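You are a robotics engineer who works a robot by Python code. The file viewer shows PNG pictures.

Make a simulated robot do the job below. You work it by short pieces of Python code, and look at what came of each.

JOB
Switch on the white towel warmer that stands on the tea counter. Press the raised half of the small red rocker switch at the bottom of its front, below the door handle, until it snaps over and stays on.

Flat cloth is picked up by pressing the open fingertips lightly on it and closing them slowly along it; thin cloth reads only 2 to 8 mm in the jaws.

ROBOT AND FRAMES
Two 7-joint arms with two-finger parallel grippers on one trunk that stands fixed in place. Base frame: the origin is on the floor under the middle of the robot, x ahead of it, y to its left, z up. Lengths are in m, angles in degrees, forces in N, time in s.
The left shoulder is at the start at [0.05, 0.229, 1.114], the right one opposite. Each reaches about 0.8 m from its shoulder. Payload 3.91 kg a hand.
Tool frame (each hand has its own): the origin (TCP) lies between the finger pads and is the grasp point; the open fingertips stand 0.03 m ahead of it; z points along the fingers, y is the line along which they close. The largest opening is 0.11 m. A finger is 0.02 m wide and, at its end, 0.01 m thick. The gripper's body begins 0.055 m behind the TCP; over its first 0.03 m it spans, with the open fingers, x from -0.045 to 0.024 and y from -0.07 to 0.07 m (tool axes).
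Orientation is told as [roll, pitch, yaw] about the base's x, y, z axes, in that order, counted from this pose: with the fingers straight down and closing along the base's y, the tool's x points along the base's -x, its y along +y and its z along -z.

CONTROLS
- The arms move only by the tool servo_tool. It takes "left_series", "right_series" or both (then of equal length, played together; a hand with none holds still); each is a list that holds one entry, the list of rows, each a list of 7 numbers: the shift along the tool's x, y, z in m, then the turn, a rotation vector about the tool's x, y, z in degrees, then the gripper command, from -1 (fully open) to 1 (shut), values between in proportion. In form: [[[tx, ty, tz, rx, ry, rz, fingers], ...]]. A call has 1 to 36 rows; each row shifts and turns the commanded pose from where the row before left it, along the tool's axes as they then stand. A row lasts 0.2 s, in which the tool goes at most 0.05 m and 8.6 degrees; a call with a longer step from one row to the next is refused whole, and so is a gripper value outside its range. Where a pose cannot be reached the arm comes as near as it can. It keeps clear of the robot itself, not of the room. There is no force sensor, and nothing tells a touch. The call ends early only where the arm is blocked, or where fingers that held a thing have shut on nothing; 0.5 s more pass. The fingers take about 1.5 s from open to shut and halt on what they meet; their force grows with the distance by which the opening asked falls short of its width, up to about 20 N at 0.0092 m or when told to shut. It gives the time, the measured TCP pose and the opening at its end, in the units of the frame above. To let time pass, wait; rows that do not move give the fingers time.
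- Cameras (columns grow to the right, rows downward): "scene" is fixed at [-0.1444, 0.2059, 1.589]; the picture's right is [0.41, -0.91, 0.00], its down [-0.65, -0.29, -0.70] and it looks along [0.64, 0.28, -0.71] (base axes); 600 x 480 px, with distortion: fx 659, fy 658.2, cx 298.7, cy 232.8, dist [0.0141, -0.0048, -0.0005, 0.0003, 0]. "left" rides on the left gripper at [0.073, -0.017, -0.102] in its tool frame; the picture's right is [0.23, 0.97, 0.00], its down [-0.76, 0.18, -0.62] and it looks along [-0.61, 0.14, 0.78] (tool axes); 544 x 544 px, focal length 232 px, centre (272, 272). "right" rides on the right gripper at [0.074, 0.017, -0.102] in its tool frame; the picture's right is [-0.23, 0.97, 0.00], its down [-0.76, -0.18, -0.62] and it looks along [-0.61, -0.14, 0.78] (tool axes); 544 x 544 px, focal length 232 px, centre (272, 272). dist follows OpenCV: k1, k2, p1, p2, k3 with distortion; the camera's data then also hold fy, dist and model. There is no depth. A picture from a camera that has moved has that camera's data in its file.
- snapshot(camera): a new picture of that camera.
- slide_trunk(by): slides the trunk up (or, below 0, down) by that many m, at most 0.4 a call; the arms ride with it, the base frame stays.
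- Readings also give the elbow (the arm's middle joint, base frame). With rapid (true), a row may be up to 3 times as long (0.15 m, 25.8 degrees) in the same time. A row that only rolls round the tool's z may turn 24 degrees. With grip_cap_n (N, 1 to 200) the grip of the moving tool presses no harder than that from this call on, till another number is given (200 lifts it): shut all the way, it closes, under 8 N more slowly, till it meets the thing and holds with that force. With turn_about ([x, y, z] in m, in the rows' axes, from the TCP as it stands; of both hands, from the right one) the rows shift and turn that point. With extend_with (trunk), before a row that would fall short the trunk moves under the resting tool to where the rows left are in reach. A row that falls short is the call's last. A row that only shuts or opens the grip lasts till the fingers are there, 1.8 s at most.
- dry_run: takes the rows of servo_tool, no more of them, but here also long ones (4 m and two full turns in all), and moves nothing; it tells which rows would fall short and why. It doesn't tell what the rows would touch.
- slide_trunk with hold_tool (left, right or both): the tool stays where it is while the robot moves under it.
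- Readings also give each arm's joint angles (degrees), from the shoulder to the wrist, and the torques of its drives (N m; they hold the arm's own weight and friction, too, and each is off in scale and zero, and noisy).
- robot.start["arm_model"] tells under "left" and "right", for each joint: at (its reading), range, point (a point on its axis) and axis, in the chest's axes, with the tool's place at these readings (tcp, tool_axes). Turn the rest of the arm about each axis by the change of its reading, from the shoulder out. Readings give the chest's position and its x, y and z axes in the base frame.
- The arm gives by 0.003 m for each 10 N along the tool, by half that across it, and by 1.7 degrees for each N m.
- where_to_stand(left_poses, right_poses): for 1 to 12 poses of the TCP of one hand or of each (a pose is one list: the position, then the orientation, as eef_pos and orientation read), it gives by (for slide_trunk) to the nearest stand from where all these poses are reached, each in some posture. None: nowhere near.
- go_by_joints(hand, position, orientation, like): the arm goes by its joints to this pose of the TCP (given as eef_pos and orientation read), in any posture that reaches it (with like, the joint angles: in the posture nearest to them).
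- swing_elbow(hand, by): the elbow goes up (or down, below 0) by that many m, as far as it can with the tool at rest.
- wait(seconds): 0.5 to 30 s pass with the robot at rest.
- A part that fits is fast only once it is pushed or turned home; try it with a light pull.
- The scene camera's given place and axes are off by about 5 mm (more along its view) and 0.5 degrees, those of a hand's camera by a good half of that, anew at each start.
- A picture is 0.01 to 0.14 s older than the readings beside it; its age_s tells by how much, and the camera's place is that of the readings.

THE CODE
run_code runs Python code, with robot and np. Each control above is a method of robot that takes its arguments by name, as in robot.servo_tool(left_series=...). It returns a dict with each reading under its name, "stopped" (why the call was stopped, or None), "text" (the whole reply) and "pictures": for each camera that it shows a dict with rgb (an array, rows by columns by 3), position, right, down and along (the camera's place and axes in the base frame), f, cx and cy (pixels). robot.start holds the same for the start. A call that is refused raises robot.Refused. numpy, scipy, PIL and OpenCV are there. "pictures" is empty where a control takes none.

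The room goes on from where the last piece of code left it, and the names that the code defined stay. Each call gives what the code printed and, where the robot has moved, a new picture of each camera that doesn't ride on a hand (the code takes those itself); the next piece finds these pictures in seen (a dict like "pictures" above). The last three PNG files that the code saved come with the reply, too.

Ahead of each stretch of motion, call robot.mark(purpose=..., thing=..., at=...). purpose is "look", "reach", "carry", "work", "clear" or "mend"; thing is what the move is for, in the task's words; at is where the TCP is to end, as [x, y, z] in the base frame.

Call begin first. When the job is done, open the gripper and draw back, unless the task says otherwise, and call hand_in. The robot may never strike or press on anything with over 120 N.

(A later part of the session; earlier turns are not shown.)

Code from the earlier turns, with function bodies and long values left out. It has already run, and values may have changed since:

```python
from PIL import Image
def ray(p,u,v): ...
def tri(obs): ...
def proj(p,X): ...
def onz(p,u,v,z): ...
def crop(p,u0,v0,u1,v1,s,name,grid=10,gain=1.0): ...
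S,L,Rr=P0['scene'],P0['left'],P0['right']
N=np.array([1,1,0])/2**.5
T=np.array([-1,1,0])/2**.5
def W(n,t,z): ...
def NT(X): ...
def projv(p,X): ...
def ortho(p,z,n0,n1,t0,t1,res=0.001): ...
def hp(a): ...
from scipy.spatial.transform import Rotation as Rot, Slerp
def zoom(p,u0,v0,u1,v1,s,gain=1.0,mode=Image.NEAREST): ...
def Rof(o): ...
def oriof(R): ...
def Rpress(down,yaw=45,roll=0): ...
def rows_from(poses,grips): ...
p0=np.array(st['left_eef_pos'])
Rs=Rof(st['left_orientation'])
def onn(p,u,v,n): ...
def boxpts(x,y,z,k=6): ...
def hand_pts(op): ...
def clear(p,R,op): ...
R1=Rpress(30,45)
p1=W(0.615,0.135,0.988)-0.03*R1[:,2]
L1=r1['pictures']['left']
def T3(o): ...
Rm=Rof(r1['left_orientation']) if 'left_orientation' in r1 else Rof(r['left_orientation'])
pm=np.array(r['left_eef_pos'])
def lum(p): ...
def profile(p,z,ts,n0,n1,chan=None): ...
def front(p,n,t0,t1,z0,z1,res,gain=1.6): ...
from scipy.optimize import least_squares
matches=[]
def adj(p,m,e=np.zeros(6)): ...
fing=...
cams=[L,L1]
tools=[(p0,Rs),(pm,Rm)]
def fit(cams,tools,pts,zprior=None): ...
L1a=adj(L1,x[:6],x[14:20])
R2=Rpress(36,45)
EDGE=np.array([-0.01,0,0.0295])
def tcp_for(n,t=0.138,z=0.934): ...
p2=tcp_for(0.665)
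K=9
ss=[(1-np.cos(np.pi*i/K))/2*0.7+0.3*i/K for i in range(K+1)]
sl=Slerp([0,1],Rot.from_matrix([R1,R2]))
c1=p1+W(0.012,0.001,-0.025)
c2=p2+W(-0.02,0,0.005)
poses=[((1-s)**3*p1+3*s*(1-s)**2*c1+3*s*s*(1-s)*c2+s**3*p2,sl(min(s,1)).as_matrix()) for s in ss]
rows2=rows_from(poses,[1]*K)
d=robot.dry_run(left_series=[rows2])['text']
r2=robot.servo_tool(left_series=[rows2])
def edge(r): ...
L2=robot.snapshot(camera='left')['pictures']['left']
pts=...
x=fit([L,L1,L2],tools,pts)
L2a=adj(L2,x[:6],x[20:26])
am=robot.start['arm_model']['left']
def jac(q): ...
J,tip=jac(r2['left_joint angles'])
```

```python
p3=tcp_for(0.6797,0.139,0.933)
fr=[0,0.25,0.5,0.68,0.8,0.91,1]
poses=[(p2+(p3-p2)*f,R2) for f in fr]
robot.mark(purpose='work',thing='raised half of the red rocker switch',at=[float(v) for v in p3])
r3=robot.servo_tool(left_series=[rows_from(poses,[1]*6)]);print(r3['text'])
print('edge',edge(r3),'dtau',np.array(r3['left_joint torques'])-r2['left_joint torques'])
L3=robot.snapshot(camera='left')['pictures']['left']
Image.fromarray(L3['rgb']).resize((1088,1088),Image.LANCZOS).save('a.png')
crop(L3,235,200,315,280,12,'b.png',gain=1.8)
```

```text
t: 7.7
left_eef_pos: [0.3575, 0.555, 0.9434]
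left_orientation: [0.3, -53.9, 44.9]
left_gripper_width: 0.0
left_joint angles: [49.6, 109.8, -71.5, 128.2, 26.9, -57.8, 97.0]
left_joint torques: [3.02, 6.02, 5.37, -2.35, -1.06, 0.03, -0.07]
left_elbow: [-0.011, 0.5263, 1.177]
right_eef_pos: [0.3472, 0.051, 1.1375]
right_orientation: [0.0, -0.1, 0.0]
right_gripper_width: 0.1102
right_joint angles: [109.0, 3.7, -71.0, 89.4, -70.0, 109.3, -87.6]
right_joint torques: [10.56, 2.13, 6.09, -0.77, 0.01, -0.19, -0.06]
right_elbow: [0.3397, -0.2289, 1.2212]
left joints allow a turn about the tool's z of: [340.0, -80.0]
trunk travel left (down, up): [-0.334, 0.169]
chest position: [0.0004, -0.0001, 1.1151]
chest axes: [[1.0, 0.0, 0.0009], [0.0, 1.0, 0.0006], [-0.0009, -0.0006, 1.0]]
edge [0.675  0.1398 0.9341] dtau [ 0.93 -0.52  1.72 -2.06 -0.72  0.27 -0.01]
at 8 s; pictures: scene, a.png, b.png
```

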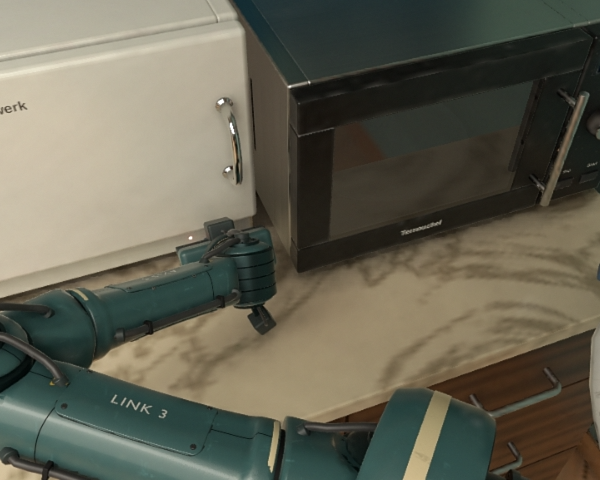

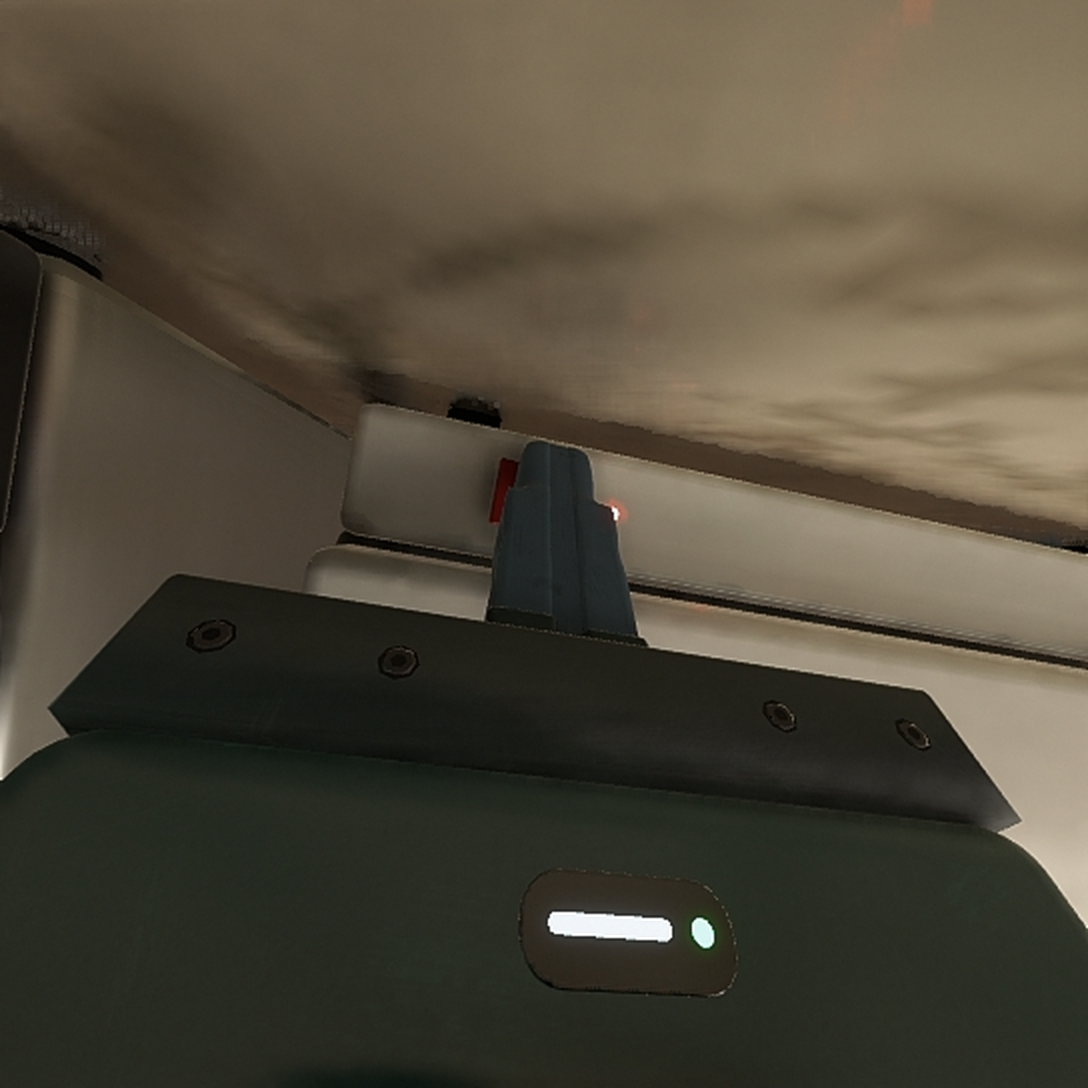

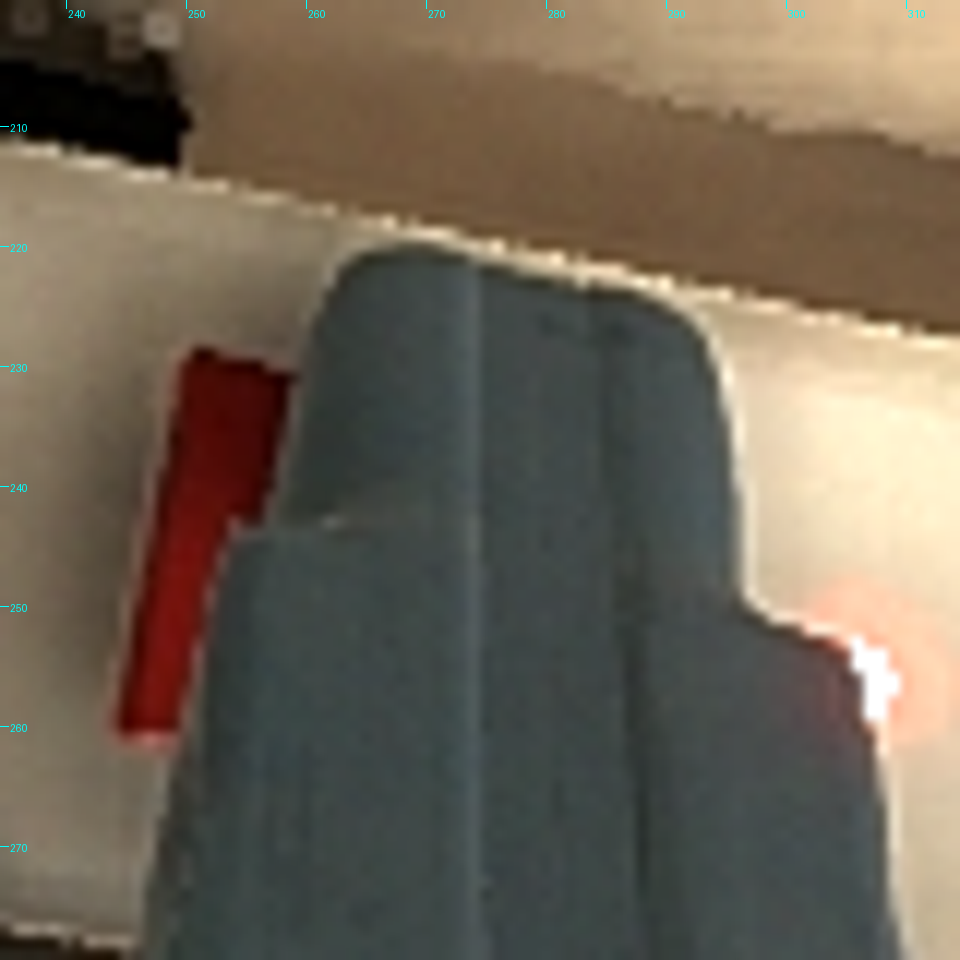

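```python
R4=Rpress(44,45);p4=W(0.59,0.175,0.995)-0.03*R4[:,2]
K=13;ss=[(1-np.cos(np.pi*i/K))/2*0.5+0.5*i/K for i in range(K+1)]
sl=Slerp([0,1],Rot.from_matrix([R2,R4]))
c1=p3+W(-0.05,0,0.0);c2=p4+W(0.012,-0.012,-0.025)
poses=[((1-s)**3*p3+3*s*(1-s)**2*c1+3*s*s*(1-s)*c2+s**3*p4,sl(min(s,1)).as_matrix()) for s in ss]
g=[1]*4+[-1]*(K-4)
cl=[clear(p,R,0 if i<5 else 0.11) for i,(p,R) in enumerate(poses)]
for (p,R),c in zip(poses,cl):print(NT(p+R@EDGE),round(float(np.linalg.norm(p-0.19*R[:,2]-[0.05,0.229,1.114])),3),c)
rows4=rows_from(poses,g)
d=robot.dry_run(left_series=[rows4])['text'];print(d)
assert 'every row is in reach' in d and min(v[0] for c in cl[2:] for v in c.values())>0.008
robot.mark(purpose='clear',thing='red rocker switch of the towel warmer',at=[float(v) for v in p4])
r4=robot.servo_tool(left_series=[rows4]);print(r4['text'])
L4=robot.snapshot(camera='left')['pictures']['left'];S4=robot.snapshot(camera='scene')['pictures']['scene']
Image.fromarray(L4['rgb']).resize((1088,1088),Image.LANCZOS).save('a.png')
Image.fromarray(np.hstack([front(adj(p,x[:6]),0.676,0.11,0.17,0.905,0.965,0.0001) for p in (L1,L4)])).save('b.png')
Image.fromarray(np.hstack([zoom(p,175,160,275,260,6,1.3,Image.BICUBIC) for p in (S,S4)])).save('c.png')
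```

```text
[0.6797 0.139  0.933 ] 0.305 {'mw': (0.021, 'body'), 'door': (0.014, 'fing'), 'plinth': (0.002, 'fing'), 'handle': (0.014, 'body'), 'counter': (0.014, 'cam')}
[0.673  0.1391 0.9331] 0.299 {'mw': (0.021, 'body'), 'door': (0.016, 'fing'), 'plinth': (0.009, 'fing'), 'handle': (0.017, 'body'), 'counter': (0.015, 'cam')}
[0.6647 0.1398 0.9341] 0.292 {'mw': (0.022, 'body'), 'door': (0.02, 'fing'), 'plinth': (0.017, 'fing'), 'handle': (0.02, 'body'), 'counter': (0.017, 'cam')}
[0.6555 0.1411 0.9365] 0.283 {'mw': (0.023, 'body'), 'door': (0.024, 'fing'), 'plinth': (0.026, 'fing'), 'handle': (0.023, 'body'), 'counter': (0.02, 'fing')}
[0.6459 0.1433 0.9406] 0.274 {'mw': (0.025, 'body'), 'door': (0.026, 'fing'), 'plinth': (0.036, 'fing'), 'handle': (0.024, 'body'), 'counter': (0.025, 'fing')}
[0.6366 0.1464 0.9466] 0.265 {'mw': (0.028, 'body'), 'door': (0.031, 'fing'), 'plinth': (0.045, 'fing'), 'handle': (0.026, 'body'), 'counter': (0.031, 'fing')}
[0.6279 0.1503 0.9541] 0.258 {'mw': (0.032, 'body'), 'door': (0.038, 'fing'), 'plinth': (0.054, 'fing'), 'handle': (0.03, 'body'), 'counter': (0.038, 'fing')}
[0.6203 0.1548 0.9628] 0.251 {'mw': (0.037, 'body'), 'door': (0.045, 'fing'), 'plinth': (0.061, 'fing'), 'handle': (0.036, 'body'), 'counter': (0.047, 'fing')}
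[0.6138 0.1594 0.9718] 0.247 {'mw': (0.043, 'body'), 'door': (0.052, 'fing'), 'plinth': (0.069, 'fing'), 'handle': (0.042, 'body'), 'counter': (0.056, 'fing')}
[0.6084 0.1638 0.9804] 0.244 {'mw': (0.048, 'body'), 'door': (0.057, 'fing'), 'plinth': (0.076, 'fing'), 'handle': (0.046, 'body'), 'counter': (0.065, 'fing')}
[0.6042 0.1676 0.988 ] 0.242 {'mw': (0.053, 'body'), 'door': (0.061, 'fing'), 'plinth': (0.082, 'fing'), 'handle': (0.046, 'fing'), 'counter': (0.073, 'fing')}
[0.6009 0.1708 0.9943] 0.242 {'mw': (0.056, 'fing'), 'door': (0.065, 'fing'), 'plinth': (0.088, 'fing'), 'handle': (0.043, 'fing'), 'counter': (0.079, 'fing')}
[0.5984 0.1733 0.9992] 0.242 {'mw': (0.058, 'fing'), 'door': (0.067, 'fing'), 'plinth': (0.092, 'fing'), 'handle': (0.041, 'fing'), 'counter': (0.084, 'fing')}
[0.5966 0.175  1.0025] 0.242 {'mw': (0.06, 'fing'), 'door': (0.069, 'fing'), 'plinth': (0.095, 'fing'), 'handle': (0.04, 'fing'), 'counter': (0.088, 'fing')}
every row is in reach
t: 10.8
left_eef_pos: [0.2792, 0.5267, 1.0167]
left_orientation: [0.0, -46.3, 45.1]
left_gripper_width: 0.11
left_joint angles: [51.4, 133.2, -61.3, 141.1, 55.7, -52.3, 82.4]
left_joint torques: [0.04, 5.82, 3.03, -1.29, -0.41, 0.2, -0.01]
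left_elbow: [-0.0982, 0.4649, 1.247]
right_eef_pos: [0.3484, 0.0522, 1.1386]
right_orientation: [0.0, -0.1, 0.0]
right_gripper_width: 0.1102
right_joint angles: [109.0, 3.6, -71.0, 89.4, -70.0, 109.3, -87.6]
right_joint torques: [10.28, 2.01, 6.12, -0.79, 0.02, -0.22, -0.08]
right_elbow: [0.3397, -0.2289, 1.2212]
left joints allow a turn about the tool's z of: [270.0, -100.0]
trunk travel left (down, up): [-0.334, 0.169]
chest position: [0.0002, -0.0006, 1.1149]
chest axes: [[1.0, 0.0, 0.0], [0.0, 1.0, 0.0], [0.0, 0.0, 1.0]]
at 11 s; pictures: scene, a.png, b.png, c.png
```

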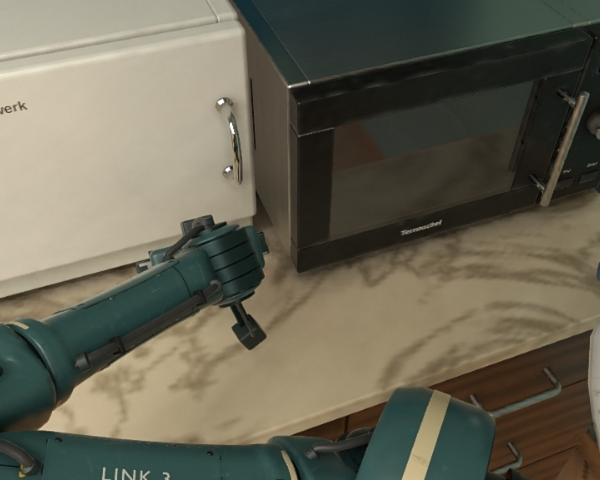

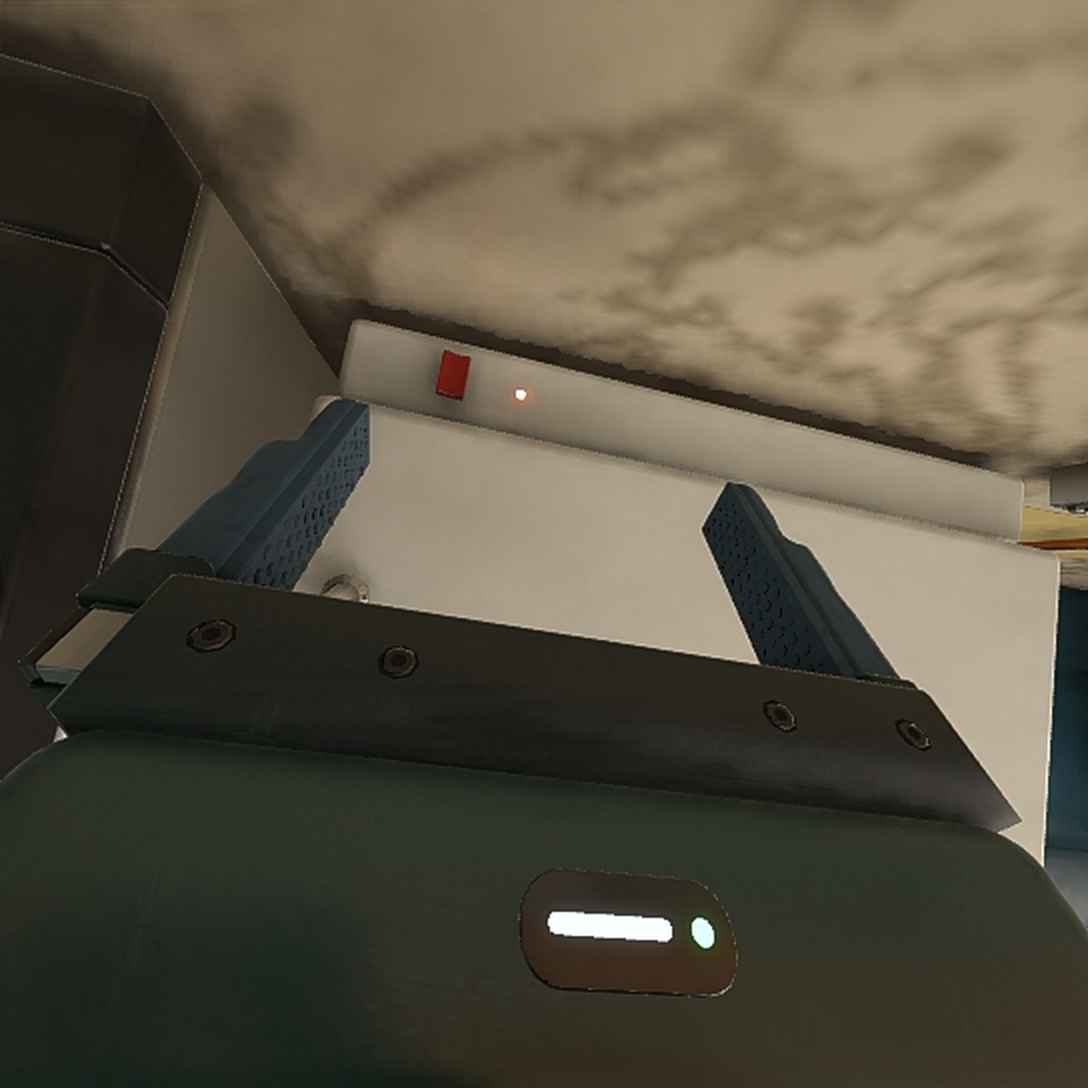

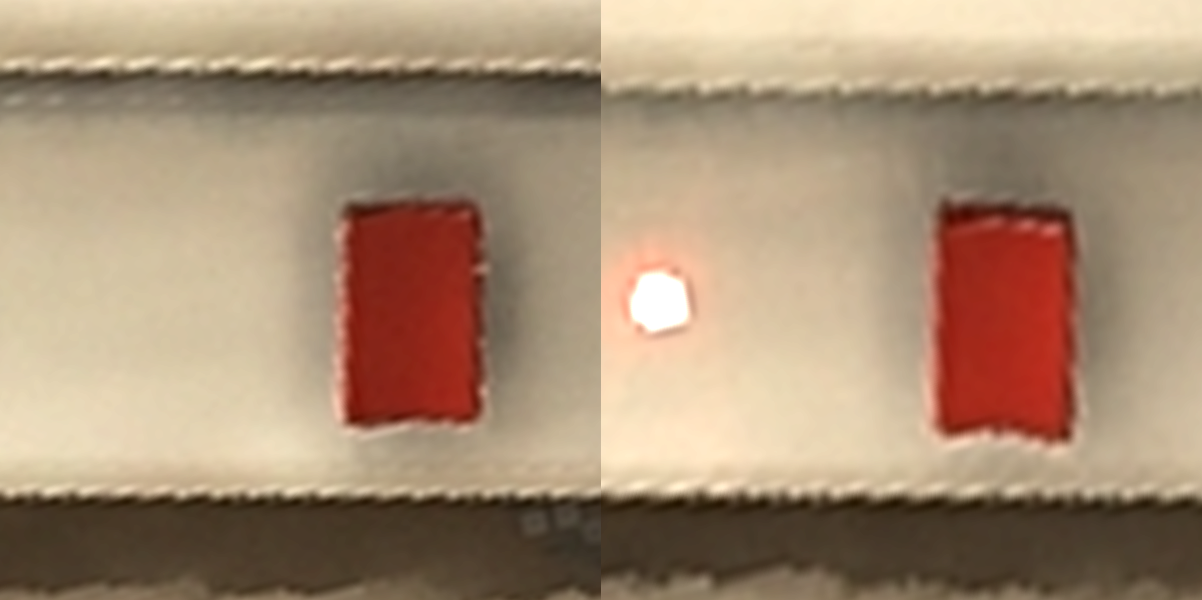

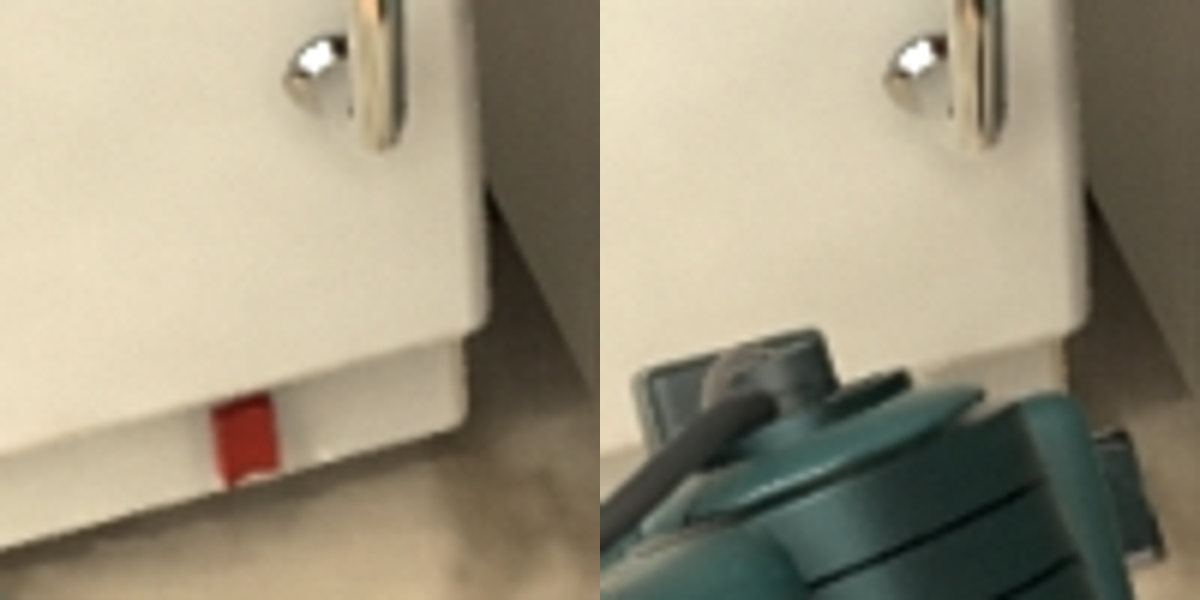

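Request:
hand_in()

```text
Handed in.
```

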